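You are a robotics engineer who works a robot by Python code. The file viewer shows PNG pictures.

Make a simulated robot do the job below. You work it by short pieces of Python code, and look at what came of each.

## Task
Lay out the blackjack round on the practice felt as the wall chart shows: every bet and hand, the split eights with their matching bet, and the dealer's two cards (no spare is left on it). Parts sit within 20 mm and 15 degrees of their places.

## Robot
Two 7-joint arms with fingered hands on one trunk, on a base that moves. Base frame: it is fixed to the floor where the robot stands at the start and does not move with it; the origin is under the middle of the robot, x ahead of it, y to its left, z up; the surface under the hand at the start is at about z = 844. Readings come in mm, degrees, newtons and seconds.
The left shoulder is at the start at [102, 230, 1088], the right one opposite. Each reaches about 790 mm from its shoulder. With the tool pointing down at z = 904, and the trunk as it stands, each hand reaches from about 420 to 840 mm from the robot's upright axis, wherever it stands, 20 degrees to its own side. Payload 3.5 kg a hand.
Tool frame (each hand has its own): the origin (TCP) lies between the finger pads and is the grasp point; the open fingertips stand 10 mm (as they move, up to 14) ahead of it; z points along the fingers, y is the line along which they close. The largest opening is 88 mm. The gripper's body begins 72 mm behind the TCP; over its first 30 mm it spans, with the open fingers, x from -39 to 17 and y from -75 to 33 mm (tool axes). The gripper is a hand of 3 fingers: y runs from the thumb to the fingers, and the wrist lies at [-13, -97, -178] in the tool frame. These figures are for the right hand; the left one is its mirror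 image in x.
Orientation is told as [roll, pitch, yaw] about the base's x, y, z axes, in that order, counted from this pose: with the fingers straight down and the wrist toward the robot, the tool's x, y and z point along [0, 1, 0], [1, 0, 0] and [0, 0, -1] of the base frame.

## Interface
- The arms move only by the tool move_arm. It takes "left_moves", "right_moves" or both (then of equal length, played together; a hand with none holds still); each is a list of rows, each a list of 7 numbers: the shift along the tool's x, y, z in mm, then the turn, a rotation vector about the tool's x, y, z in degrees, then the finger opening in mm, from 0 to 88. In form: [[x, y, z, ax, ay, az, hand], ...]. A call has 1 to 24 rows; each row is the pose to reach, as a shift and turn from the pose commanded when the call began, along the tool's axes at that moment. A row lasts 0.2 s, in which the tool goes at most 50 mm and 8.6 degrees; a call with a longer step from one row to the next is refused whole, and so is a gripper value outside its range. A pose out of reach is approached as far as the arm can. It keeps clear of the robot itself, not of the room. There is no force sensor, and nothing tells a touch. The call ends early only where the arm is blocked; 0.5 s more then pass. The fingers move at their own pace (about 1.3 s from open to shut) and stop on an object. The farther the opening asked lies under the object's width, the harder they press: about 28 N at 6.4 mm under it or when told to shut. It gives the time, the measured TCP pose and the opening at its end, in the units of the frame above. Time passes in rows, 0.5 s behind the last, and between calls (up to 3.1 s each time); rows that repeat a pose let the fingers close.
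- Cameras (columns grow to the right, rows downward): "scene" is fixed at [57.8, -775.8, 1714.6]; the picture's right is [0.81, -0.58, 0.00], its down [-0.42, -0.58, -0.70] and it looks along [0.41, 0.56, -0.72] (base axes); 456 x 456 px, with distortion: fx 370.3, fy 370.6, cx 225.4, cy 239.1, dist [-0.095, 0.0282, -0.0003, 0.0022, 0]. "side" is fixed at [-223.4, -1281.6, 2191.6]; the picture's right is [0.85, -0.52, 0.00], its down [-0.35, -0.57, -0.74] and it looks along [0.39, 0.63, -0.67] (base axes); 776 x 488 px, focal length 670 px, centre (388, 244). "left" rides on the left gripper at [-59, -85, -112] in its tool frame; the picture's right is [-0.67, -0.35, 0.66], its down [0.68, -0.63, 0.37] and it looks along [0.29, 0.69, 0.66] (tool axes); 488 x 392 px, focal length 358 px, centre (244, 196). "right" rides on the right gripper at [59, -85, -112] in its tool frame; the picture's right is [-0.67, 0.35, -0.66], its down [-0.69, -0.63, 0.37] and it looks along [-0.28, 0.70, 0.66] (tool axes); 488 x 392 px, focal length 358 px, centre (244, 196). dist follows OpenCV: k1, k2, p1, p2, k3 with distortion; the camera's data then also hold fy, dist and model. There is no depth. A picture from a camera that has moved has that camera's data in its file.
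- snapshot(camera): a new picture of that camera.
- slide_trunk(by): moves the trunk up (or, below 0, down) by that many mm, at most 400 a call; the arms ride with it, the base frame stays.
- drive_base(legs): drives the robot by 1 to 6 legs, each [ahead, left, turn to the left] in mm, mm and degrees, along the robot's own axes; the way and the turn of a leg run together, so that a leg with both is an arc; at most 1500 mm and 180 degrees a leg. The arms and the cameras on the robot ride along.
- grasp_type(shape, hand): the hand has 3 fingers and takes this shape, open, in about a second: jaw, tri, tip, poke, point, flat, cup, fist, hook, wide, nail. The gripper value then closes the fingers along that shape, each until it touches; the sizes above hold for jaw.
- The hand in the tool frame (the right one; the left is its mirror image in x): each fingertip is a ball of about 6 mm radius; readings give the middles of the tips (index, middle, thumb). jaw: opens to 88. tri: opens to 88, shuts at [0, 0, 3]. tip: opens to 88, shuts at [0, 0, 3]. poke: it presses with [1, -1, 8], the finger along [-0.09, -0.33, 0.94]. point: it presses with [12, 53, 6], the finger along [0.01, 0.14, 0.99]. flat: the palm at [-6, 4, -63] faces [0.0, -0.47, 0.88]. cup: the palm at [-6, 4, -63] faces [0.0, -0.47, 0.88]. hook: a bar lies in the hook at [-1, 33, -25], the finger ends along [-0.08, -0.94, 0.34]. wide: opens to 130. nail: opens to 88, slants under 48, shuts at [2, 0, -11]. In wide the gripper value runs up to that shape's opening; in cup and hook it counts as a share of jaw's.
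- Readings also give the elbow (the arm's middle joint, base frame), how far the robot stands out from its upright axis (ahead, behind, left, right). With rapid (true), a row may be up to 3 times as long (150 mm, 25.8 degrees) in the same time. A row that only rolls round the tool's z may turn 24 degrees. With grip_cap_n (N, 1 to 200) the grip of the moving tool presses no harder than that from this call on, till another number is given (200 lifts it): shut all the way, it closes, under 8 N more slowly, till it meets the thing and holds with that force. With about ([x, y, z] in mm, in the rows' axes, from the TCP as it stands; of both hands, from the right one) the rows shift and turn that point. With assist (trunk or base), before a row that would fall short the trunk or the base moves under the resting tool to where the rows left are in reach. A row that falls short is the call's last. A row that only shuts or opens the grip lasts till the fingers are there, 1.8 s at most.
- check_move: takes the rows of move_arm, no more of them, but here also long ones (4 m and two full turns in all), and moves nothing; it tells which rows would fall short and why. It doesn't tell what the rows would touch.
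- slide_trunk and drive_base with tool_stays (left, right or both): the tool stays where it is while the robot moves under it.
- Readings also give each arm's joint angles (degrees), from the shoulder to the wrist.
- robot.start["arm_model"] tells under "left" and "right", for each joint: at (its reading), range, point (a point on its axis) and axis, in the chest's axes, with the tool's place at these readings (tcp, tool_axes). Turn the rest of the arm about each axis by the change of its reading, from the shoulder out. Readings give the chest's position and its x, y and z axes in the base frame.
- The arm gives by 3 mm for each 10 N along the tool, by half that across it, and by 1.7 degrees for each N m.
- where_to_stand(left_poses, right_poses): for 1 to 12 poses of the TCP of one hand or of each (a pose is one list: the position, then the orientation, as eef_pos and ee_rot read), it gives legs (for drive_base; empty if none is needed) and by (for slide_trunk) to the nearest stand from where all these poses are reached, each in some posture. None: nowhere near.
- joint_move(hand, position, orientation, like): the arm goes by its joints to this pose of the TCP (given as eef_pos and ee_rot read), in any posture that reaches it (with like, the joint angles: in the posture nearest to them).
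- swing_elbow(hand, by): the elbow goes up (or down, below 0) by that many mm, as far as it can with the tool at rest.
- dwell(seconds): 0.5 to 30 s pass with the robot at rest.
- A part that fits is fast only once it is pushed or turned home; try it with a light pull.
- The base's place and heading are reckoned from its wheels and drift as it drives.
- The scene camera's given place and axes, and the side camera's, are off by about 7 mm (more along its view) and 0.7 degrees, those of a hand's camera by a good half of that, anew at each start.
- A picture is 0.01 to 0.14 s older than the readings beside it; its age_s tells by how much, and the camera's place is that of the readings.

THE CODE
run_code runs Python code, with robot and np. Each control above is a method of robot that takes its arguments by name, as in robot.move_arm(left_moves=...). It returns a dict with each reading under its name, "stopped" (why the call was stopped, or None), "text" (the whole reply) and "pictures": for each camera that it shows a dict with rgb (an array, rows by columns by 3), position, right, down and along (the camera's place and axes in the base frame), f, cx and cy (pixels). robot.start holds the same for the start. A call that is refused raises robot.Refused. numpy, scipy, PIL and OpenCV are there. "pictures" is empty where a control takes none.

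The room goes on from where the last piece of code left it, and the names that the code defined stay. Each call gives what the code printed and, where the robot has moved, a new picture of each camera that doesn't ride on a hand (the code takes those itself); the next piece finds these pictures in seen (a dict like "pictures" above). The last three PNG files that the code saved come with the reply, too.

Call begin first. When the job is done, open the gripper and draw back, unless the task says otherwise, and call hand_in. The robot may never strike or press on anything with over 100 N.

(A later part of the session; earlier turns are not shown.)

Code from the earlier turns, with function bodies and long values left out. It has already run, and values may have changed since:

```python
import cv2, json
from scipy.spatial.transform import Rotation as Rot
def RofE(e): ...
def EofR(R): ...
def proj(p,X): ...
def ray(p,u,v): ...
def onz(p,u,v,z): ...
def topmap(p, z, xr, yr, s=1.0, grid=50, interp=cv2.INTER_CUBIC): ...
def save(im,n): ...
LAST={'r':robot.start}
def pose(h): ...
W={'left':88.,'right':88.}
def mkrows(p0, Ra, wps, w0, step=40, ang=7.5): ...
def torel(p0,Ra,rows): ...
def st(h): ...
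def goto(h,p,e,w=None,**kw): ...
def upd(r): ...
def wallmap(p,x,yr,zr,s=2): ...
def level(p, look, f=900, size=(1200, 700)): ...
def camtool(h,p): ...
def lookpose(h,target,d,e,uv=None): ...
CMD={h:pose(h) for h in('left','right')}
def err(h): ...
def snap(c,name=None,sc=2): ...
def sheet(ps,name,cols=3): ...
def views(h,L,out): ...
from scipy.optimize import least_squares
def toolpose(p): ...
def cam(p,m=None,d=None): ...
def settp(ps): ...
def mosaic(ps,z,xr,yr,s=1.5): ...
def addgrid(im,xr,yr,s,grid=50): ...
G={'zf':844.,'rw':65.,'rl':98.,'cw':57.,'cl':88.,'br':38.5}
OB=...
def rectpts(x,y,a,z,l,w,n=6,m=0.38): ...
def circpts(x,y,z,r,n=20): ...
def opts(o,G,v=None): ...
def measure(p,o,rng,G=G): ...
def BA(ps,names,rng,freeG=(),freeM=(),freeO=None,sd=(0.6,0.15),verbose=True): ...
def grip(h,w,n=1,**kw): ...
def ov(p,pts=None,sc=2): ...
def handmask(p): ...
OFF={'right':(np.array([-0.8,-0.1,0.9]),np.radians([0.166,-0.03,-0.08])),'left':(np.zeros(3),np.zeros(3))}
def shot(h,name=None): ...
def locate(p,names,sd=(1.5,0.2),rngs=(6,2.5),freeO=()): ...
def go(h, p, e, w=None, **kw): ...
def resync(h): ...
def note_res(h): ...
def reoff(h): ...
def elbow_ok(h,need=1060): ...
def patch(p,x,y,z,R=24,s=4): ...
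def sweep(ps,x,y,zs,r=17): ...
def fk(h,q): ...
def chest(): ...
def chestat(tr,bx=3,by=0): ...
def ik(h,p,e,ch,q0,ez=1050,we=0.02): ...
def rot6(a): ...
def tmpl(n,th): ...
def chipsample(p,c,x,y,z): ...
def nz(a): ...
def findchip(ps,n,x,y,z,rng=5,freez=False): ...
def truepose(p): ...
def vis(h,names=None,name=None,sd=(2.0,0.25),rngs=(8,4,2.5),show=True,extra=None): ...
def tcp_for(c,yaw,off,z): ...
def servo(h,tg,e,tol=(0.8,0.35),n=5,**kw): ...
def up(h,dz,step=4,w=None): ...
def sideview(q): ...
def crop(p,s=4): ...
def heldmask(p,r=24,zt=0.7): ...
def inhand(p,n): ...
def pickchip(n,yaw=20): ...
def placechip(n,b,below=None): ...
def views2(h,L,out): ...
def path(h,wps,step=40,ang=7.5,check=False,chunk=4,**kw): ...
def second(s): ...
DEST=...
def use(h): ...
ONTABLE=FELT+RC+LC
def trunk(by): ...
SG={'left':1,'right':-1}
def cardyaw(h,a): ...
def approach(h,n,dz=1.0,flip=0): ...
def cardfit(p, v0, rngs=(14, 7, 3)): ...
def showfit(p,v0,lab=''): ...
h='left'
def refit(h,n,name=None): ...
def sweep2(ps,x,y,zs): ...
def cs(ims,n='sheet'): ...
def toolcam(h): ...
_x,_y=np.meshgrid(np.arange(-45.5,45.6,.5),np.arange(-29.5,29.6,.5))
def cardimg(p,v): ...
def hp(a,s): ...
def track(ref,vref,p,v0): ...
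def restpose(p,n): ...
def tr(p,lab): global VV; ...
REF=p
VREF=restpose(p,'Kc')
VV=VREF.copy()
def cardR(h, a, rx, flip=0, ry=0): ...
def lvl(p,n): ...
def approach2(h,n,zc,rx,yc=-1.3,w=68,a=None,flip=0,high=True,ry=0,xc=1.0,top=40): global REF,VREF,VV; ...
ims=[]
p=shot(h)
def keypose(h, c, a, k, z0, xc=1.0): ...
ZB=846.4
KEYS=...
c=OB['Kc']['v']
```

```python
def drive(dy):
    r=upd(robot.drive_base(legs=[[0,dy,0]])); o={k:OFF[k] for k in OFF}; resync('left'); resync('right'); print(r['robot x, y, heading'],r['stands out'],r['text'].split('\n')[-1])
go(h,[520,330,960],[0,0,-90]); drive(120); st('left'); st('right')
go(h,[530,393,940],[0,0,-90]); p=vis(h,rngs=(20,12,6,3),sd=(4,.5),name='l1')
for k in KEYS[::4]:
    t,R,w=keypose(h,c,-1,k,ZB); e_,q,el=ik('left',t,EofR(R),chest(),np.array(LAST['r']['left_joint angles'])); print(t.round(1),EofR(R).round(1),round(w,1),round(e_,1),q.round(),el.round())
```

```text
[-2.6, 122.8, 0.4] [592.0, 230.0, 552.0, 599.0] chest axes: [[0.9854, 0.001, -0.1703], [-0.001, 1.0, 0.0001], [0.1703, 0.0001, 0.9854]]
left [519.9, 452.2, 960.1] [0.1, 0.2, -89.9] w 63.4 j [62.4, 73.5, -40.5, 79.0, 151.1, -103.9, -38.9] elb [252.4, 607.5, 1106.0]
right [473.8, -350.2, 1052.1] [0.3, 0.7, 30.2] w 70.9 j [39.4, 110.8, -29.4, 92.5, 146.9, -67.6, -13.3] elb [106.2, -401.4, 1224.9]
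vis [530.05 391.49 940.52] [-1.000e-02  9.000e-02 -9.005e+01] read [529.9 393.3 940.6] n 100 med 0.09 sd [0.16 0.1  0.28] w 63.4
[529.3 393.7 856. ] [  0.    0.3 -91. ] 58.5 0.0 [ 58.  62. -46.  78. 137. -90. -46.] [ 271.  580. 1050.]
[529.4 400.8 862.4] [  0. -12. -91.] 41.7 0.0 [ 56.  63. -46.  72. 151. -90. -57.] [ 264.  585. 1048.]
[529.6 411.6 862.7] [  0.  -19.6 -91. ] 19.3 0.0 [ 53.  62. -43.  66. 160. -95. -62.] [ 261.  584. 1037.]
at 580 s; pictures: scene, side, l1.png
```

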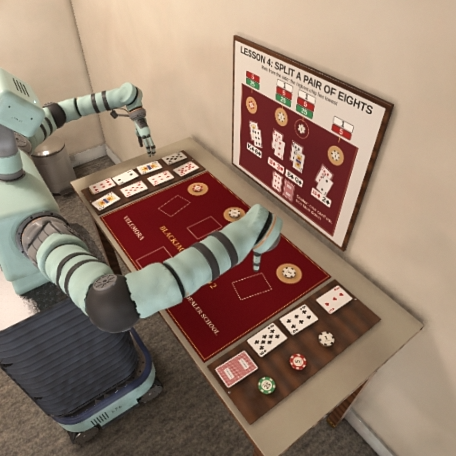

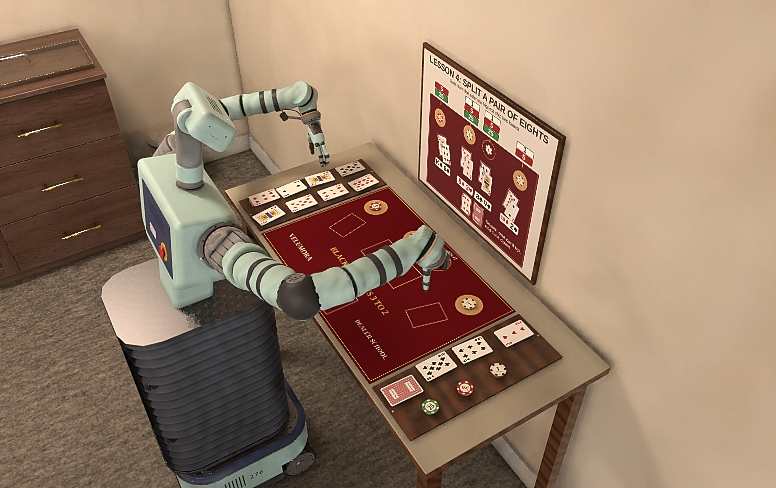

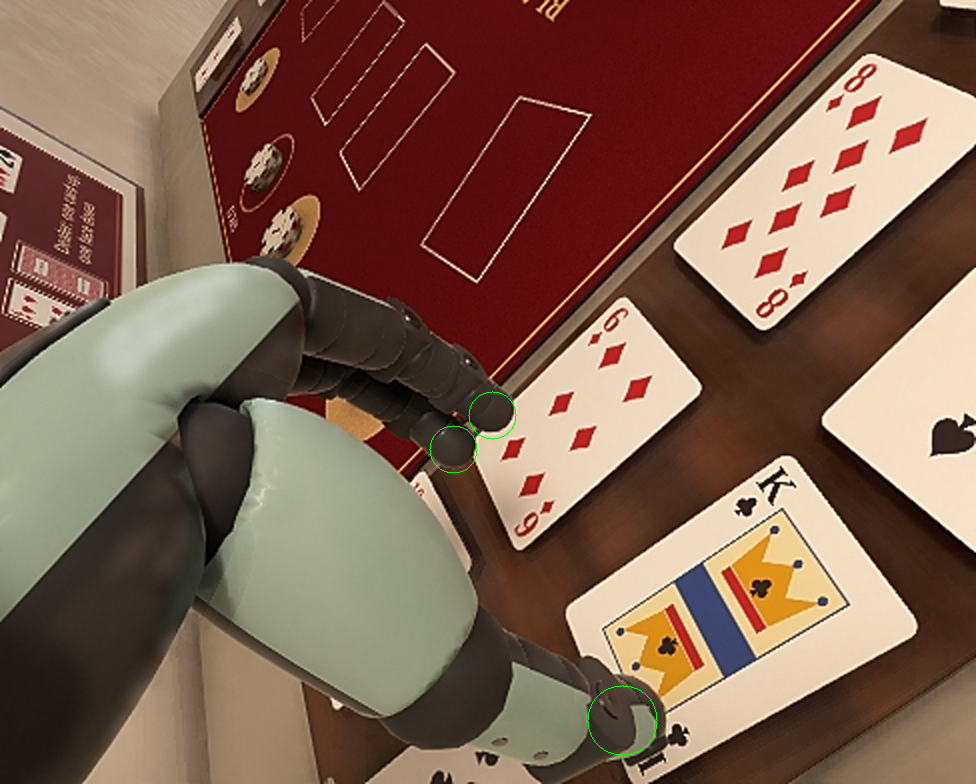

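```python
EL={'min':1045}
def path(h,wps,step=40,ang=7.5,check=False,chunk=4,**kw):
    p0,Ra=CMD[h]; rows=mkrows(p0,Ra,wps,W[h],step,ang)
    if check:
        rr=torel(p0,Ra,rows)
        if len(rr)>24: rr=[rr[int(i)] for i in np.linspace(0,len(rr)-1,24)]
        return robot.check_move(**{h+'_moves':rr})
    while rows:
        n=chunk if (step>16 and len(rows)>chunk) else 24
        ch,rows=rows[:n],rows[n:]
        r=upd(robot.move_arm(**{h+'_moves':torel(p0,Ra,ch)},**kw)); W[h]=ch[-1][2]
        p0,Ra=ch[-1][0],ch[-1][1]; CMD[h]=(p0,Ra); t,R=pose(h)
        if r.get('stopped') or np.linalg.norm(t-p0)>8:
            print('!! off',t-p0,r['text'][-300:]); resync(h); raise RuntimeError('move fell short')
        z=r[h+'_elbow'][2]
        if t[2]>890 and z<EL['min']:
            upd(robot.swing_elbow(hand=h,by=float(1110-z))); print('elbow',z,'->',LAST['r'][h+'_elbow'][2]); z=LAST['r'][h+'_elbow'][2]
        if z<(1010 if t[2]>890 else 975): raise RuntimeError('low elbow')
    note_res(h); return r
up(h,20,20); drive(80); go(h,[530,393,940],[0,0,-90]); p=vis(h,rngs=(20,12,6,3),sd=(4,.5))
p=approach2('left','Kc',-0.6,-0.2,yc=0,w=68,high=False,xc=1,a=-1.5); st(h)
CC=OB['Kc']['v'][:2].copy(); AA=-1.5
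print(path(h,[(lambda t,R,w:(t-OFF[h][0],Rot.from_rotvec(-OFF[h][1]).as_matrix()@R,w))(*keypose(h,CC,AA,k,ZB)) for k in KEYS],check=True)['text'])
def cardworld(p):
    t,R=truepose(p); Rc=R@Rot.from_rotvec(np.radians(VV[3:])).as_matrix(); c=t+R@VV[:3]; ey=RofE([0,0,cardyaw(h,AA)])[:,1]
    su=lambda X:np.array([(X[:2]-CC)@ey[:2],X[2]-ZB]).round(1)
    tips=[su(t+R@q) for q in p['tips']]
    print('   world: low edge',su(c-28.6*Rc[:,1]),'high edge',su(c+28.6*Rc[:,1]),'tilt',round(np.degrees(np.arcsin(Rc[2,1])),1),'thumb',tips[2],'fingers',tips[0],tips[1])
def dokey(k,n='Kc',cap=2,look=True):
    t,R,w=keypose(h,CC,AA,k,ZB); go(h,t,R,w,step=3,ang=3,grip_cap_n=cap)
    if look:
        p=shot(h); 
        try: tr(p,f'w{w:.0f}'); cardworld(p)
        except Exception as e: print('track',e)
        return p
ims=[]
for k in KEYS[:5]: p=dokey(k); ims.append(p['rgb'])
sheet(ims[1:],'sheet',2)
```

```text
[-2.5, 201.0, -0.0] [602.0, 230.0, 537.0, 599.0] chest axes: [[0.9854, 0.0007, -0.1704], [-0.0007, 1.0, -0.0003], [0.1704, 0.0004, 0.9854]]
vis [528.67 389.83 940.  ] [-1.200e-01 -9.000e-02 -9.006e+01] read [528.6 392.6 939.8] n 100 med 0.07 sd [0.16 0.1  0.28] w 63.4
rest pose in tool [ 0.8  -0.22 -0.52 -0.14 -0.08  3.98] cardfit [ 0.82 -0.3  -0.48  0.13 -0.    3.91] elbow 1033.2
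left [529.2, 394.9, 856.0] [0.2, 0.2, -91.2] w 66.3 j [59.0, 55.3, -44.7, 84.3, 127.9, -86.5, -35.7] elb [290.0, 633.1, 1033.2]
every row is in reach
left fingertips at the last pose, as now bent (base frame): [[524.0, 379.0, 866.0], [538.0, 380.0, 866.0], [531.0, 460.0, 867.0]]
w59 v [ 0.53 -0.43 -0.74 -0.39  0.39  3.99] ncc 0.999 finger edge y,z [28.1 -0.9] thumb edge [-29.   -0.6] w 58.4 tips [[35.5, 2.0], [37.1, 3.1], [-36.0, 2.1]]
   world: low edge [-28.8  10.3] high edge [28.3 10.4] tilt 0.1 thumb [-35.8   7.7] fingers [35.7  7.4] [37.2  6.3]
w53 v [ 1.03  3.08 -5.66 -9.88 -3.03  3.2 ] ncc 0.998 finger edge y,z [ 31.2 -10.6] thumb edge [-25.   -0.7] w 50.7 tips [[32.0, 3.0], [34.1, 3.8], [-31.1, 2.0]]
   world: low edge [-26.4  10.6] high edge [29.9 20.1] tilt 9.6 thumb [-32.4   7.9] fingers [30.6  6.5] [32.7  5.7]
w49 v [  0.47   2.41  -5.43 -19.31   1.57   3.48] ncc 0.998 finger edge y,z [ 29.3 -14.9] thumb edge [-24.5   4. ] w 48.5 tips [[30.0, 3.5], [30.8, 2.5], [-31.1, 2.4]]
   world: low edge [-27.4   6.1] high edge [26.6 24.7] tilt 19.0 thumb [-33.9   7.7] fingers [27.1  6.3] [28.   7.3]
w45 v [  0.06  -1.91  -0.24 -16.17   0.75   3.86] ncc 0.998 finger edge y,z [25.5 -8.2] thumb edge [-29.3   7.7] w 45.1 tips [[28.3, 3.1], [28.5, 3.2], [-29.5, 2.2]]
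   world: low edge [-32.8   2.6] high edge [19.5 25.4] tilt 23.5 thumb [-33.7   8. ] fingers [23.8 14.5] [24.  14.5]
w42 v [  1.15  -3.33   0.87 -15.82  -0.13   0.99] ncc 0.996 finger edge y,z [24.2 -6.9] thumb edge [-30.8   8.7] w 42.1 tips [[26.0, 2.8], [26.5, 2.3], [-26.9, 2.9]]
   world: low edge [-35.3   1.1] high edge [15.3 27.8] tilt 27.9 thumb [-32.6   7.6] fingers [19.1 18.7] [19.5 19.3]
at 591 s; pictures: scene, side, sheet.png
```

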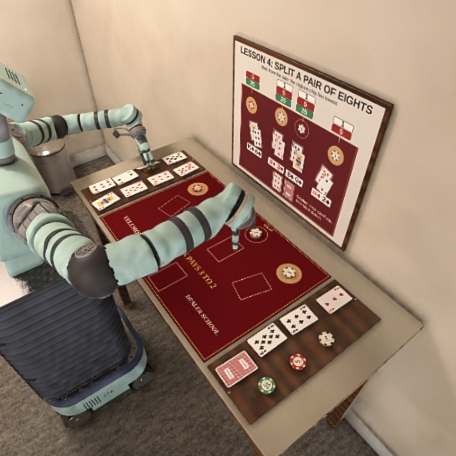

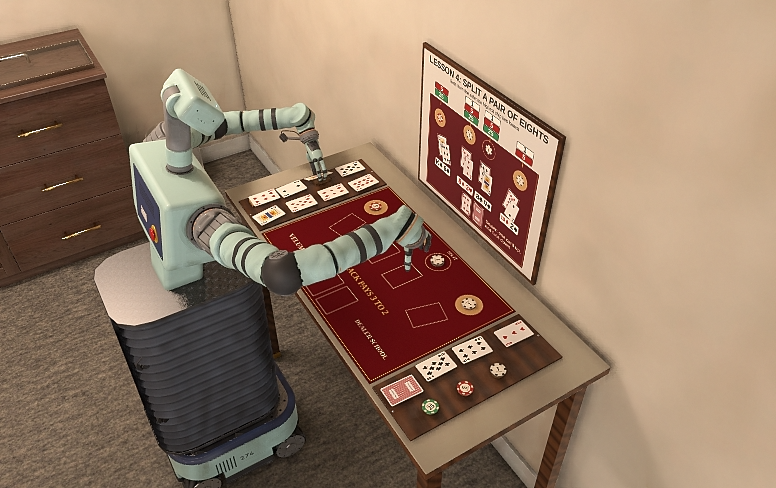

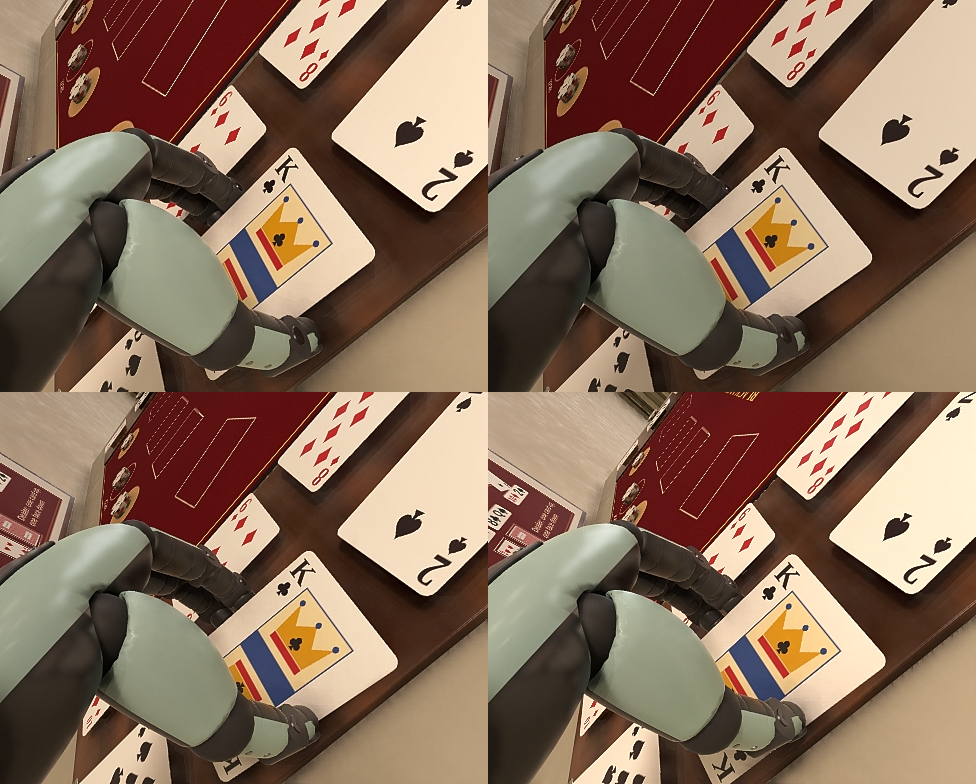

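```python
ims=[]
for k in KEYS[5:9]:
    p=dokey(k); ims.append(p['rgb'])
    if abs(VV[3])<14: print('not rising'); break
sheet(ims,'sheet',2)
```

```text
w36 v [  0.21  -2.3   -1.05 -19.99  -1.02   2.26] ncc 0.994 finger edge y,z [ 24.6 -10.8] thumb edge [-29.2   8.7] w 37.9 tips [[23.6, 3.5], [25.1, 2.7], [-23.8, 2.2]]
   world: low edge [-35.9   1.1] high edge [12.  32.3] tilt 33.1 thumb [-32.1   8.7] fingers [14.3 18.2] [15.6 19.3]
w30 v [ 0.82 -0.35 -5.28 -7.27 10.17 -1.95] ncc 0.707 finger edge y,z [28. -9.] thumb edge [-28.7  -1.6] w 32.8 tips [[21.1, 3.2], [22.7, 3.1], [-22.4, 2.6]]
   world: low edge [-40.7  10.4] high edge [12.2 32.1] tilt 22.3 thumb [-33.5   7.9] fingers [ 8.7 18.6] [10.2 19.1]
not rising
at 593 s; pictures: scene, side, sheet.png
```

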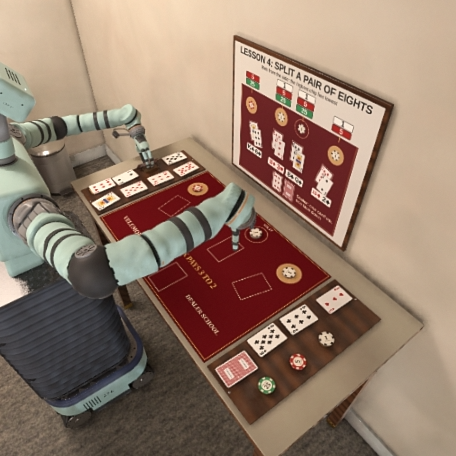

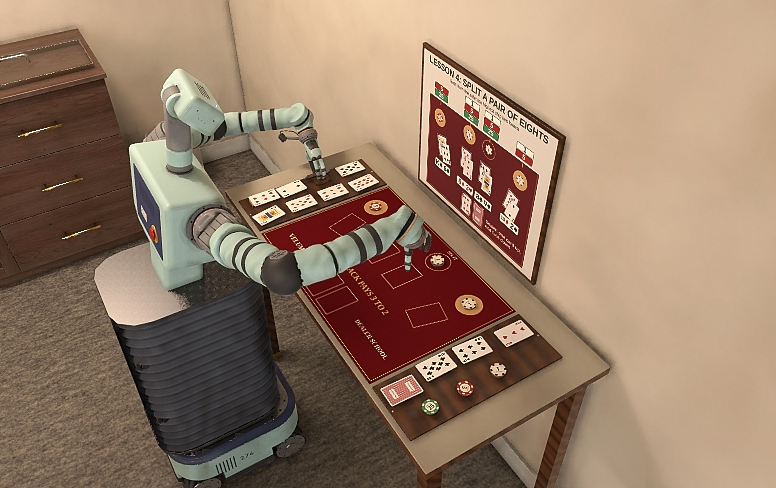

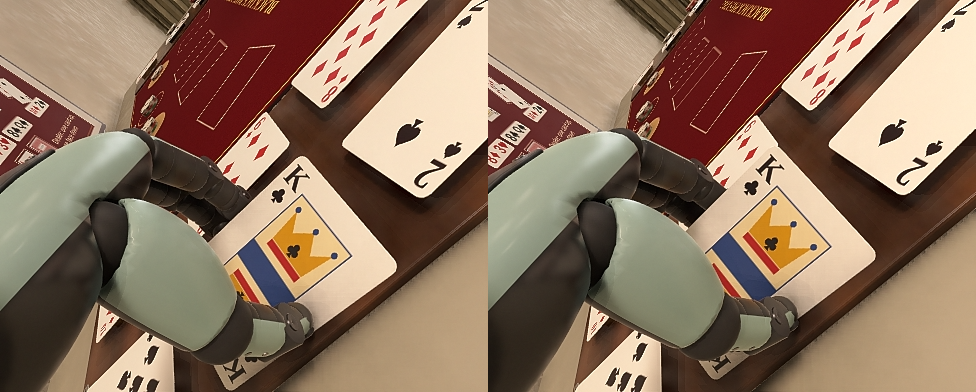

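```python
def guess(p,sl,ul,th):
    t,R=truepose(p); R0_=RofE([0,0,cardyaw(h,AA)]); ex,ey=R0_[:,0],R0_[:,1]; y=ey*np.cos(np.radians(th))+np.array([0,0,1.])*np.sin(np.radians(th))
    c=np.array([CC[0],CC[1],ZB])+ey*sl+np.array([0,0,ul])+28.6*y; Rc=np.stack([ex,y,np.cross(ex,y)],1)
    return np.r_[R.T@(c-t),np.degrees(Rot.from_matrix(R.T@Rc).as_rotvec())]
def ncc0(p,v,s=3):
    T,ok=cardimg(REF,VREF); I,ok2=cardimg(p,v); m=ok&ok2&(abs(_x)<43)&(abs(_y)<27)
    if m.sum()<1500: return -1
    return np.corrcoef(hp(T,s)[m],hp(I,s)[m])[0,1]
def trg(p,lab,sls=np.arange(-40,-18,2.),ths=np.arange(20,111,5.),ul=0.8):
    global VV
    cand=sorted([(ncc0(p,v),i,v) for i,v in enumerate([guess(p,s,ul,t) for s in sls for t in ths])],key=lambda a:-a[0])[:2]
    best=max([track(REF,VREF,p,v) for _,_,v in cand],key=lambda a:a[1]); VV=best[0]
    print(lab,'v',VV.round(1),'ncc',round(best[1],3),'w',p['w']); cardworld(p); return best[1]
trg(p,'w30'); ims=[]
for k in KEYS[7:9]:
    dokey(k,look=False); p=shot(h); trg(p,f'w{W[h]:.0f}'); ims.append(p['rgb'])
sheet(ims,'sheet',2)
```

```text
w30 v [  0.6   0.1  -5.8 -33.4  -0.8   1.7] ncc 0.939 w 32.8
   world: low edge [-32.9   0.5] high edge [ 5.1 43.2] tilt 48.3 thumb [-33.5   7.9] fingers [ 8.7 18.6] [10.2 19.1]
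w24 v [ -0.4   1.9  -9.3 -43.6  -2.    3. ] ncc 0.915 w 25.7
   world: low edge [-30.5   0.8] high edge [-2.7 50.7] tilt 60.8 thumb [-32.2   8.9] fingers [ 1.5 18.5] [ 3.1 19.3]
w19 v [ -0.8   2.7 -11.9 -50.5  -3.1   4. ] ncc 0.902 w 21.3
   world: low edge [-28.9   1.5] high edge [-9.5 55.3] tilt 70.1 thumb [-31.5   8.8] fingers [-1.5 18.1] [-1.8 19.3]
at 594 s; pictures: scene, side, sheet.png
```

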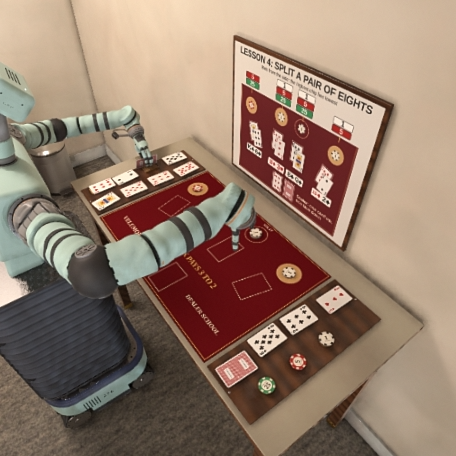

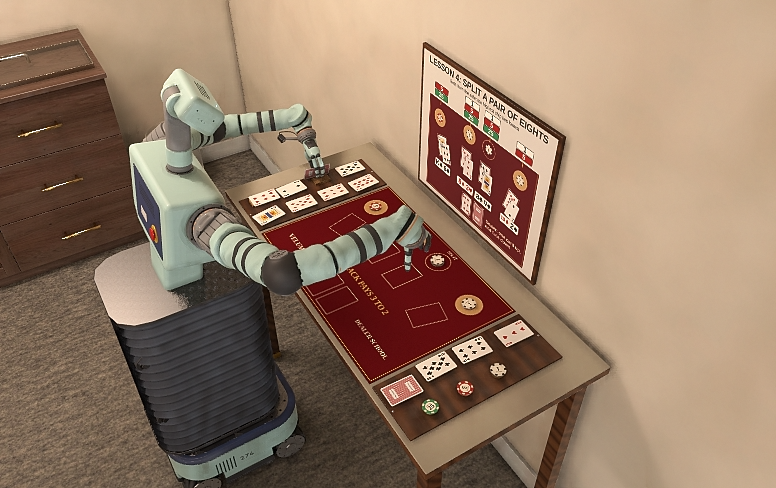

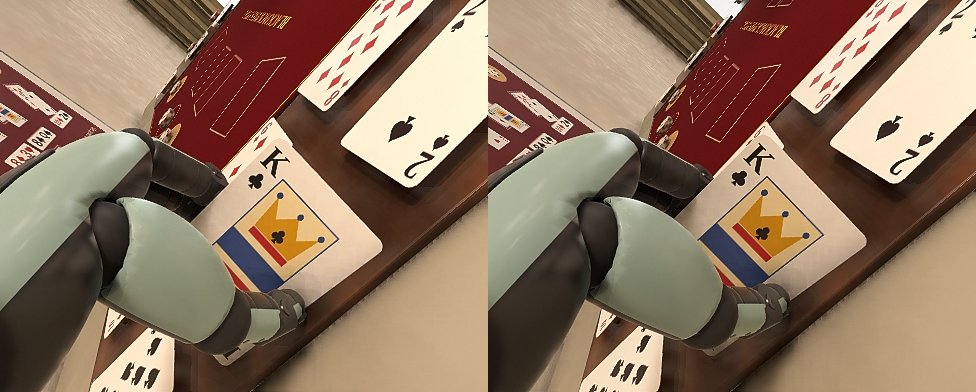

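```python
ims=[]
for k in KEYS[9:]:
    dokey(k,look=False,cap=4); p=shot(h); trg(p,f'w{W[h]:.0f}',ths=np.arange(50,116,5.)); ims.append(p['rgb'])
grip(h,0,3,grip_cap_n=4); p=shot(h); tr(p,'shut'); cardworld(p)
up(h,6,3); p=shot(h); tr(p,'up6'); cardworld(p); ims.append(p['rgb'])
sheet(ims,'sheet',2)
```

```text
w13 v [ -0.5   3.1 -11.2 -57.9  -4.5   5.8] ncc 0.884 w 15.9
   world: low edge [-27.2   2.2] high edge [-11.9  57.3] tilt 74.2 thumb [-29.1  14.4] fingers [-7.8 19.2] [-5.6 18.7]
w7 v [ -0.7   2.2  -7.9 -59.8  -6.6   8.7] ncc 0.958 w 6.5
   world: low edge [-29.4   1.5] high edge [-10.9  55.5] tilt 70.6 thumb [-30.9  17.1] fingers [-11.5  17.4] [-10.5  18.6]
w0 v [  0.2  -0.8 -10.6 -84.5  -0.1  -1.3] ncc 0.985 w 0.0
   world: low edge [-25.6   4.2] high edge [-20.2  61.1] tilt 84.5 thumb [-26.9  20. ] fingers [-17.5  19. ] [-18.9  17.9]
shut v [  0.14  -0.59 -10.54 -84.42   0.23  -1.69] ncc 0.984 finger edge y,z [  2.2 -39. ] thumb edge [-3.4 17.9] w 0.0 tips [[4.6, 3.1], [3.2, 4.2], [-4.8, 2.1]]
   world: low edge [-25.5   4.2] high edge [-19.9  61.1] tilt 84.4 thumb [-26.9  20. ] fingers [-17.5  19. ] [-18.9  17.9]
up6 v [  0.13  -0.6  -10.59 -84.43   0.19  -1.64] ncc 0.988 finger edge y,z [  2.2 -39.1] thumb edge [-3.4 17.9] w 0.0 tips [[4.6, 3.1], [3.2, 4.2], [-4.8, 2.1]]
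   world: low edge [-25.5  10.2] high edge [-19.9  67.2] tilt 84.4 thumb [-26.9  26. ] fingers [-17.5  25. ] [-18.9  23.9]
at 599 s; pictures: scene, side, sheet.png
```

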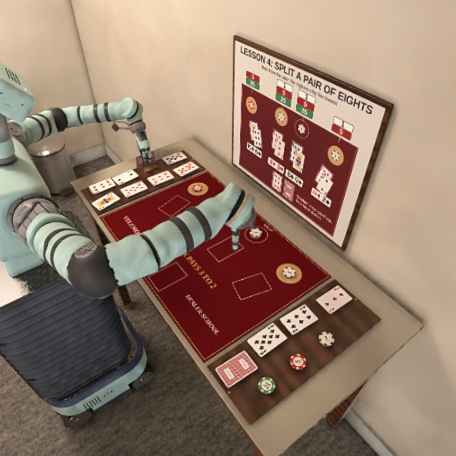

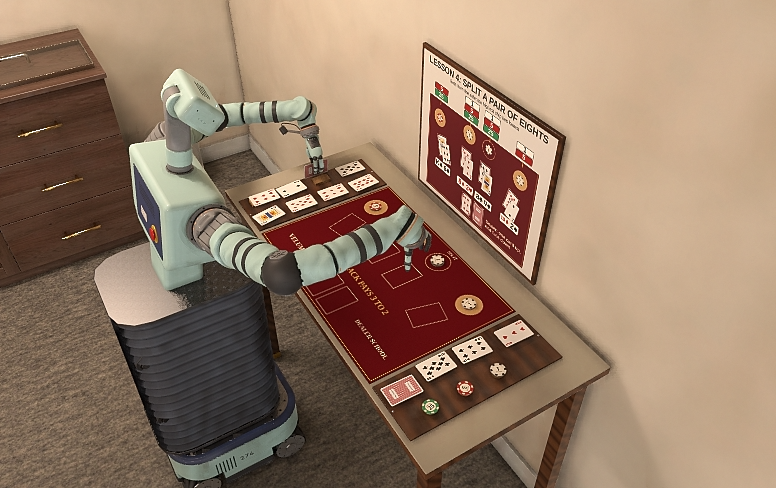

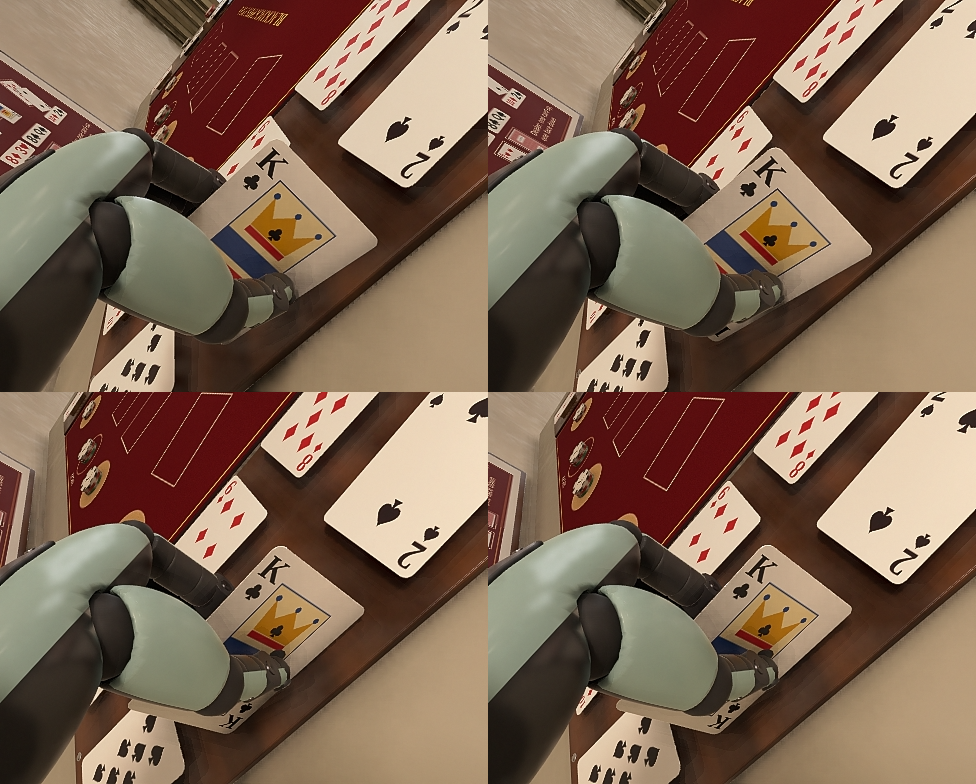

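```python
ONTABLE.remove('Kc')
def cardmask(p):
    R=Rot.from_rotvec(np.radians(VV[3:])).as_matrix(); X=np.array([[a*50,b*34,0] for a,b in[(1,1),(1,-1),(-1,-1),(-1,1)]])@R.T+VV[:3]
    m=np.zeros((392,488),np.uint8); cv2.fillConvexPoly(m,cv2.convexHull(proj(toolcam(p['hand']),X).astype(np.int32)),1); return m
up(h,75,12); p=shot(h); tr(p,'up'); upd(robot.dwell(seconds=5)); p=shot(h); tr(p,'dwell')
D=np.array(DEST['Kc']); CC=D[:2].copy(); AA=D[2]; ZF=845.5
def holdpose(h,sl,ul,th):
    # hand pose that puts the held card's low edge at (sl,ul) with tilt th
    R0_=RofE([0,0,cardyaw(h,AA)]); ex,ey=R0_[:,0],R0_[:,1]; y=ey*np.cos(np.radians(th))+np.array([0,0,1.])*np.sin(np.radians(th))
    c=np.array([CC[0],CC[1],ZF])+ey*sl+np.array([0,0,ul])+28.6*y; Rc=np.stack([ex,y,np.cross(ex,y)],1)
    R=Rc@Rot.from_rotvec(np.radians(VV[3:])).as_matrix().T; return c-R@VV[:3],R
t,R=holdpose(h,-27,70,78); print(t,EofR(R))
go(h,t,R,step=28); st(h); p=vis(h,extra=cardmask,name='l1',rngs=(12,6,3)); tr(p,'above')
```

```text
up v [ 1.600e-01 -4.800e-01 -1.047e+01 -8.445e+01  8.000e-02 -1.610e+00] ncc 0.847 finger edge y,z [  2.3 -38.9] thumb edge [-3.2 18. ] w 0.0 tips [[4.6, 3.1], [3.2, 4.2], [-4.8, 2.1]]
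dwell v [  0.13  -0.9  -10.4  -84.8    0.29  -1.08] ncc 0.814 finger edge y,z [  1.7 -38.9] thumb edge [-3.5 18.1] w 0.0 tips [[4.6, 3.1], [3.2, 4.2], [-4.5, 2.7]]
[493.98353041 166.16869213 933.03701904] [  0.35791715   6.81006256 -76.69799272]
left [493.0, 167.8, 934.8] [0.3, 7.1, -76.6] w 0.0 j [84.6, 35.8, -61.6, 93.5, 106.1, -79.9, 18.6] elb [371.4, 508.2, 1093.3]
vis [493.5  166.42 933.52] [  0.3    7.   -76.54] read [493.  167.8 934.8] n 62 med 0.07 sd [0.24 0.15 0.53] w 0.0
above v [  0.6    1.06  -8.31 -83.98   0.91  -1.55] ncc 0.984 finger edge y,z [  4.1 -36.8] thumb edge [-1.9 20.1] w 0.0 tips [[4.6, 3.1], [3.2, 4.2], [-4.5, 2.7]]
at 610 s; pictures: scene, side, l1.png
```

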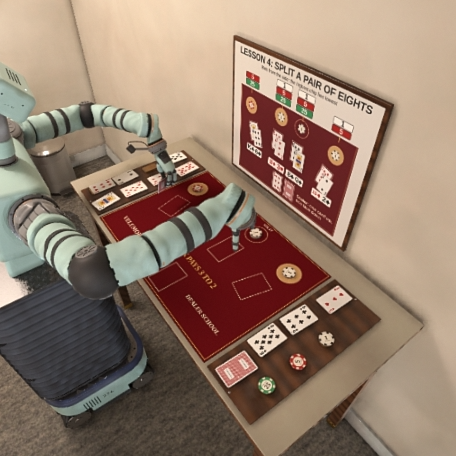

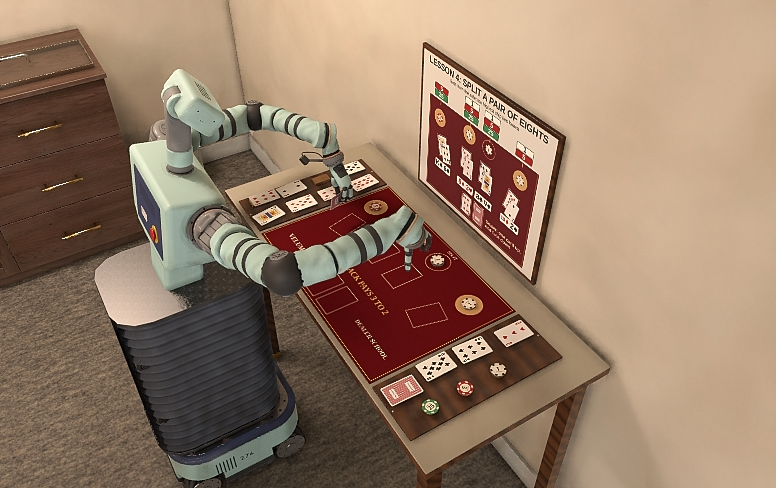

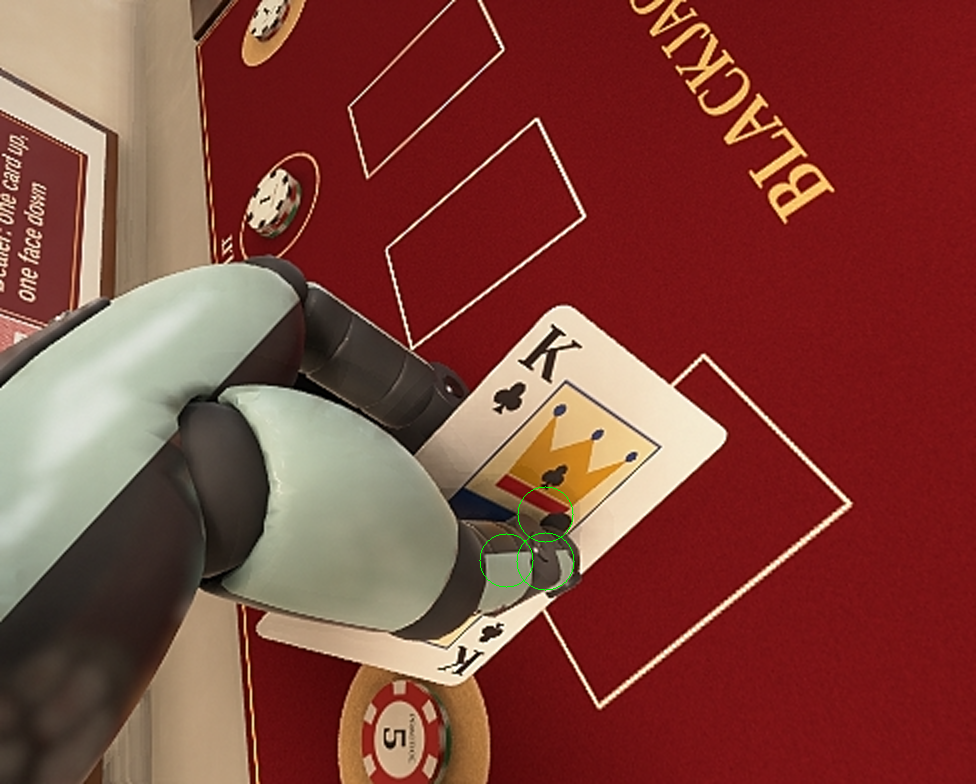

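```python
print(cardfit(p,VV,rngs=(6,3)))
ZB_=ZB
def cardworld(p,z0=None):
    z0=Z0 if z0 is None else z0
    t,R=truepose(p); Rc=R@Rot.from_rotvec(np.radians(VV[3:])).as_matrix(); c=t+R@VV[:3]; B=RofE([0,0,cardyaw(h,AA)]); ey=B[:,1]
    su=lambda X:np.array([(X[:2]-CC)@ey[:2],X[2]-z0]).round(1)
    tips=[su(t+R@q) for q in p['tips']]
    print('   world: low edge',su(c-28.6*Rc[:,1]),'high edge',su(c+28.6*Rc[:,1]),'tilt',round(np.degrees(np.arcsin(Rc[2,1])),1),'along',round((c[:2]-CC)@B[:2,0],1),'thumb',tips[2],'fingers',tips[0],tips[1])
def guess(p,sl,ul,th):
    t,R=truepose(p); R0_=RofE([0,0,cardyaw(h,AA)]); ex,ey=R0_[:,0],R0_[:,1]; y=ey*np.cos(np.radians(th))+np.array([0,0,1.])*np.sin(np.radians(th))
    c=np.array([CC[0],CC[1],Z0])+ey*sl+np.array([0,0,ul])+28.6*y; Rc=np.stack([ex,y,np.cross(ex,y)],1)
    return np.r_[R.T@(c-t),np.degrees(Rot.from_matrix(R.T@Rc).as_rotvec())]
def dokey(k,cap=2,xc=1.0,step=3):
    t,R,w=keypose(h,CC,AA,k,Z0,xc); go(h,t,R,w,step=step,ang=4,grip_cap_n=cap)
Z0=ZF
t,R=holdpose(h,-27,15,76); go(h,t,R,step=15); p=vis(h,extra=cardmask); tr(p,'low'); cardworld(p)
t,R=holdpose(h,-27,1.2,76); go(h,t,R,step=5); p=vis(h,extra=cardmask); tr(p,'down'); cardworld(p); ims=[p['rgb']]
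LAY=[(-31.5,16,-11.5,14.5),(-32.5,11,-7,10),(-33,8.8,0,8.8)]
for k in LAY:
    dokey(k,cap=4,xc=0.5); p=shot(h); trg(p,f'w{W[h]:.0f}',ths=np.arange(25,96,5.),ul=0.5); ims.append(p['rgb'])
sheet(ims,'sheet',2)
```

```text
(array([  0.49439245,   1.06572241,  -8.36091266, -83.93122762,
         1.00767085,  -1.53613794]), 25, np.float64(0.02))
vis [493.44 167.9  879.55] [  0.19   7.84 -77.59] read [493.9 169.2 880. ] n 50 med 0.06 sd [0.26 0.2  0.53] w 0.0
low v [  0.55   1.23  -8.22 -83.96   1.38  -1.9 ] ncc 0.987 finger edge y,z [  4.2 -36.7] thumb edge [-1.8 20.2] w 0.0 tips [[4.6, 3.1], [3.2, 4.2], [-4.5, 2.7]]
   world: low edge [-27.7  14.3] high edge [-14.   69.8] tilt 76.1 along 0.3 thumb [-28.  32.] fingers [-19.2  30.3] [-20.3  29.5]
vis [494.24 167.52 865.75] [ -0.17   8.18 -77.72] read [493.6 168.7 866.3] n 35 med 0.04 sd [0.46 0.75 0.75] w 0.0
down v [  0.6    1.41  -7.96 -83.82   1.3   -1.95] ncc 0.985 finger edge y,z [  4.5 -36.4] thumb edge [-1.7 20.5] w 0.0 tips [[4.6, 3.1], [3.2, 4.2], [-4.5, 2.7]]
   world: low edge [-27.2   0.2] high edge [-13.   55.6] tilt 75.6 along 1.1 thumb [-27.5  18.2] fingers [-18.7  16.5] [-19.8  15.6]
w8 v [  1.    5.7  -5.9 -66.7   0.6  -1.3] ncc 0.987 w 4.3
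   world: low edge [-28.   -2.1] high edge [-1.6 48.6] tilt 62.4 along 0.5 thumb [-31.8  15.7] fingers [-12.3  14. ] [-12.4  12.8]
w14 v [  0.3   5.1 -10.1 -61.9   0.7  -1.3] ncc 0.988 w 11.0
   world: low edge [-28.3  -1.6] high edge [ 0.7 47.7] tilt 59.6 along -0.2 thumb [-33.1  10.9] fingers [-7.4  9. ] [-6.6  8.7]
w21 v [  0.9   4.2 -10.  -53.8   1.2  -1.2] ncc 0.987 w 17.9
   world: low edge [-28.8  -1.6] high edge [ 5.  44.5] tilt 53.8 along 0.4 thumb [-33.6   7.9] fingers [0.  7.7] [-0.3  8. ]
at 614 s; pictures: scene, side, sheet.png
```

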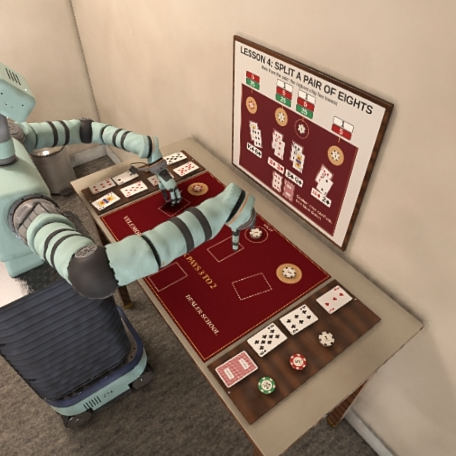

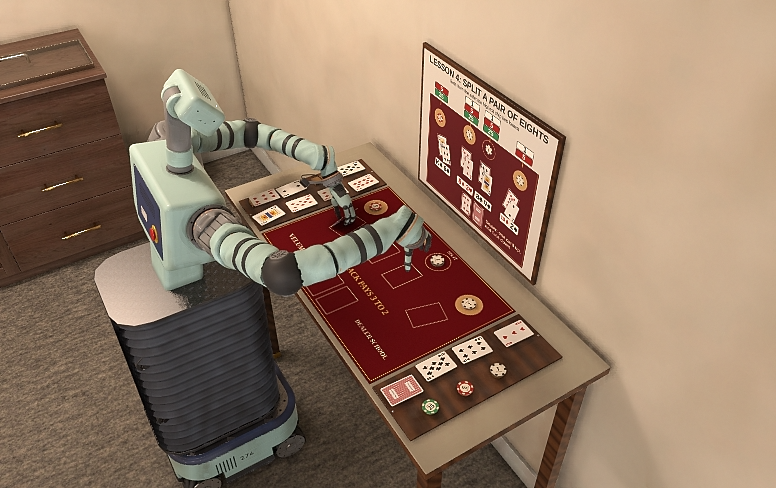

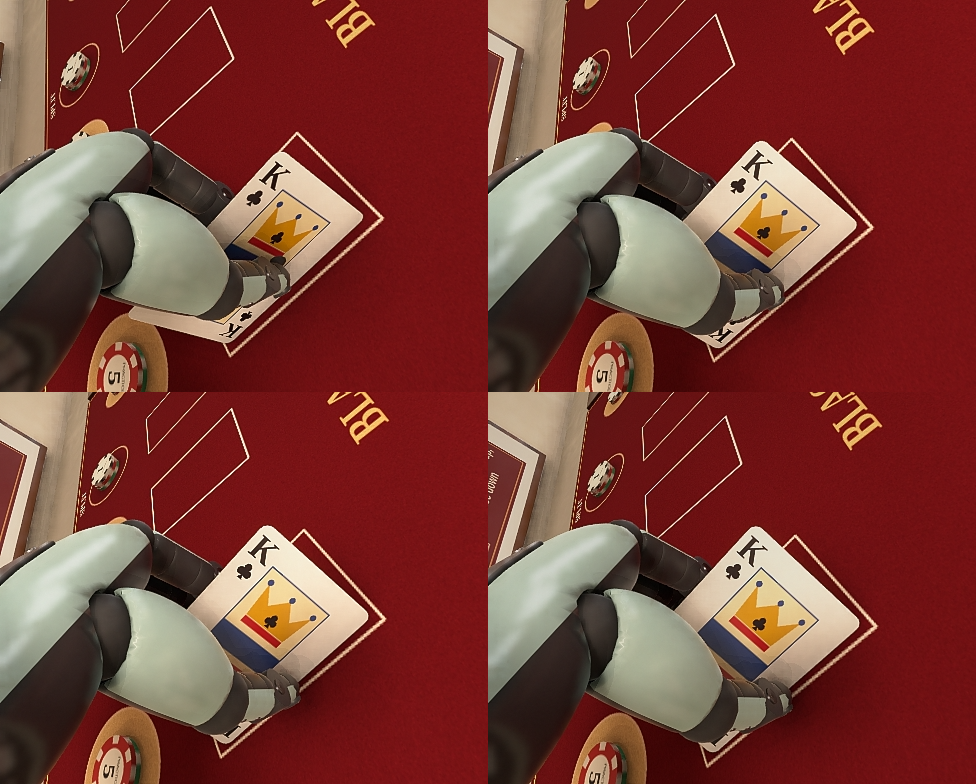

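```python
ims=[]
for k in [(-33,8.8,10,8.8),(-33,8.6,19,8.6),(-33,8.4,27,8.4),(-33,8.2,40,8.2)]:
    dokey(k,cap=4,xc=0.5); p=shot(h); trg(p,f'w{W[h]:.0f}',ths=np.arange(0,56,5.),ul=0.5); ims.append(p['rgb'])
sheet(ims,'sheet',2)
```

```text
w31 v [  1.2   3.3  -6.6 -42.6   0.9  -1. ] ncc 0.979 w 27.8
   world: low edge [-28.8  -1.4] high edge [13.3 37.4] tilt 42.6 along 0.7 thumb [-33.    8.2] fingers [9.9 7.4] [10.8  7.2]
w40 v [ -2.8  -0.1  -4.6 -66.9  17.3  -6.8] ncc 0.146 w 37.2
   world: low edge [-17.9 -10.4] high edge [ 4.5 42.1] tilt 66.6 along -3.3 thumb [-32.4   8. ] fingers [19.5  7. ] [19.7  6.9]
w48 v [ -7.5 -21.9 -35.4 -92.4   8.4   3. ] ncc 0.309 w 46.8
   world: low edge [-23.3  18. ] high edge [-25.6  74.7] tilt 82.4 along -8.0 thumb [-33.5   7.6] fingers [26.6  7.3] [27.4  6.6]
w61 v [ -8.7  16.6  12.8 -30.4 -17.2  17.9] ncc 0.134 w 63.7
   world: low edge [ -2.9 -17.3] high edge [43.9 13.3] tilt 32.4 along -9.2 thumb [-33.    8.1] fingers [40.1  6.7] [40.4  6.7]
at 617 s; pictures: scene, side, sheet.png
```

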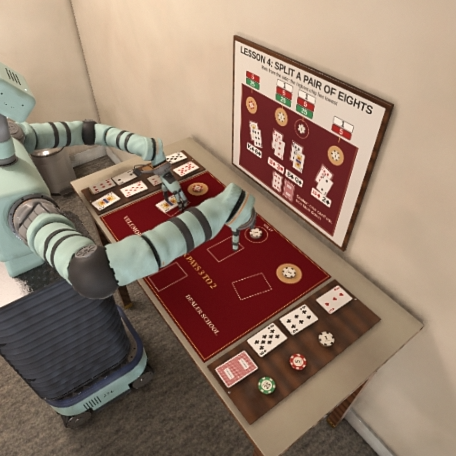

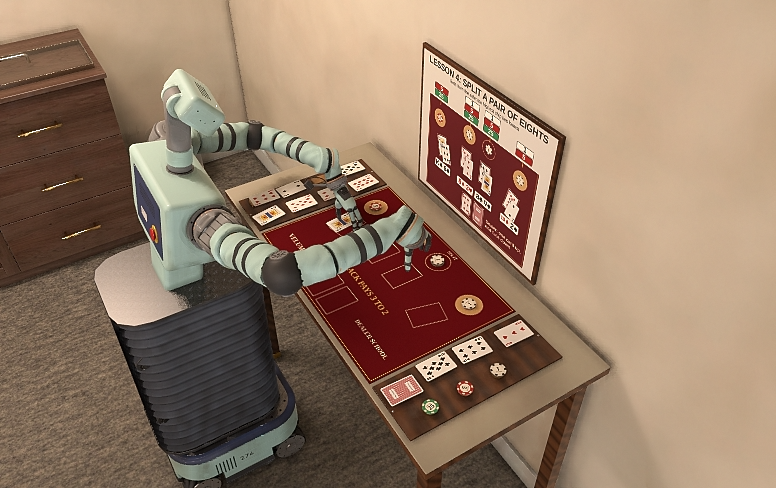

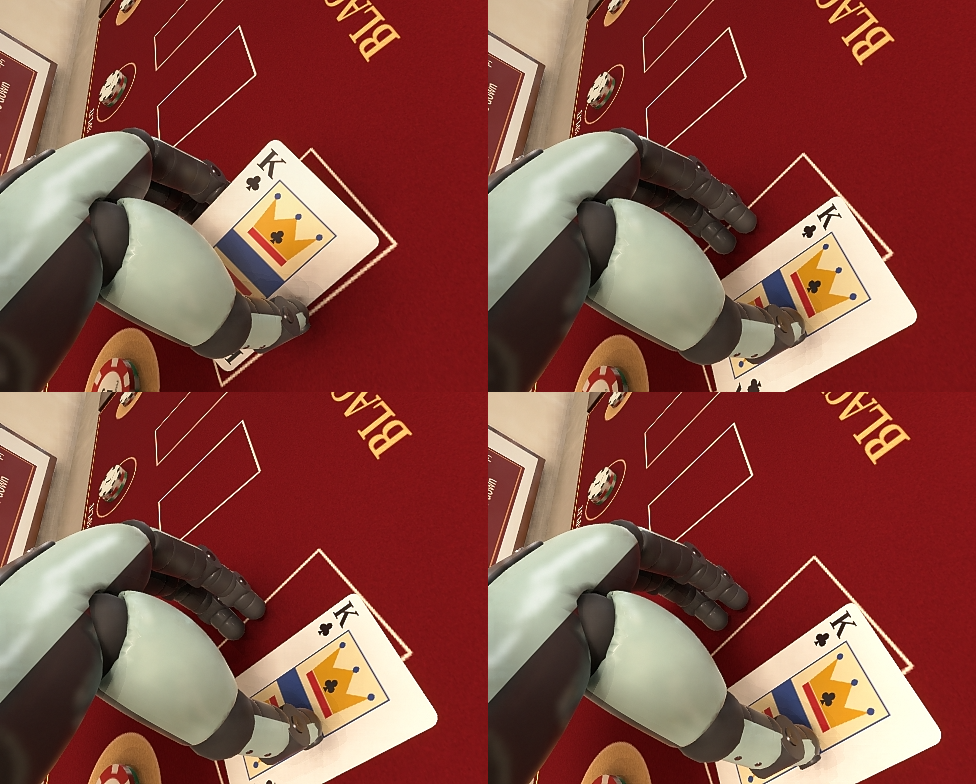

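```python
up(h,15,8); up(h,70,25)
OB['Kc']['v']=np.array([494,170,6.,845.9])
def flatfind(h,n,name=None,srch=16,dang=16,excl=(),p=None):
    # locate a card lying flat, by its bright outline in a top view
    if p is None: p=vis(h,names=[k for k in ONTABLE if k!=n and k not in excl],show=False,rngs=(8,3))
    x,y,a,z=OB[n]['v']; c=cam(p); g=p['rgb'][...,1].astype(float); best=(-1e9,)
    mk=p['mask']
    for da in np.arange(-dang,dang+.1,2):
        X,N=rectpts(0,0,a+da,z,G['cl'],G['cw'],n=10,m=.44)
        D=np.array([[dx,dy,0] for dx in np.arange(-srch,srch+.1,1.5) for dy in np.arange(-srch,srch+.1,1.5)])+[x,y,0]
        ui=proj(c,D[:,None]+(X-1.6*N)); uo=proj(c,D[:,None]+(X+1.6*N)); ok=(ui.min(-1)>1)&(uo.min(-1)>1)&(np.maximum(ui,uo)[...,0]<486)&(np.maximum(ui,uo)[...,1]<390)
        ui=np.clip(ui,0,[487,391]).astype(int); uo=np.clip(uo,0,[487,391]).astype(int); ok&=(mk[ui[...,1],ui[...,0]]==0)
        s=(np.clip(g[ui[...,1],ui[...,0]]-g[uo[...,1],uo[...,0]],-100,120)*ok).sum(1); k=s.argmax()
        if s[k]>best[0]: best=(s[k],D[k],a+da)
    v=np.array([best[1][0],best[1][1],best[2],z]); o=dict(t='card',v=v)
    for rng in(5,2.5):
        m=measure(p,o,rng)
        f=lambda u:((proj(c,opts(o,G,[*u,z])[0][m[:,0].astype(int)])-m[:,1:3])*m[:,3:5]).sum(1)
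        so=least_squares(lambda u:np.r_[f(u),(u-v[:3])*.05],o['v'][:3],loss='soft_l1',f_scale=.5); o['v']=np.array([*so.x,z])
    OB[n]['v']=o['v']; d=o['v'][:3]-np.array(DEST[n]); print(n,'at',o['v'].round(1),'error',d.round(1),'pts',len(m),'med',np.median(abs(so.fun)).round(2))
    if name:
        im=cv2.resize(p['rgb'],None,fx=2,fy=2,interpolation=cv2.INTER_CUBIC)
        for vv,col in((o['v'],(0,255,0)),([*DEST[n],z],(0,200,255))):
            cs_,sn=np.cos(np.radians(vv[2])),np.sin(np.radians(vv[2])); X=np.array([[vv[0]+i*44.5*cs_-j*28.6*sn,vv[1]+i*44.5*sn+j*28.6*cs_,z] for i,j in[(1,1),(1,-1),(-1,-1),(-1,1)]])
            cv2.polylines(im,[((proj(c,X)+.5)*2).astype(np.int32)],True,col,1)
        save(im,name)
    return p
go(h,[530,200,945],[0,0,-76]); p=flatfind(h,'Kc','l1',excl=['S1'])
```

```text
Kc at [492.9 165.9   7.4 845.9] error [-6.4 20.5 -6.8] pts 23 med 0.11
at 620 s; pictures: scene, side, l1.png
```

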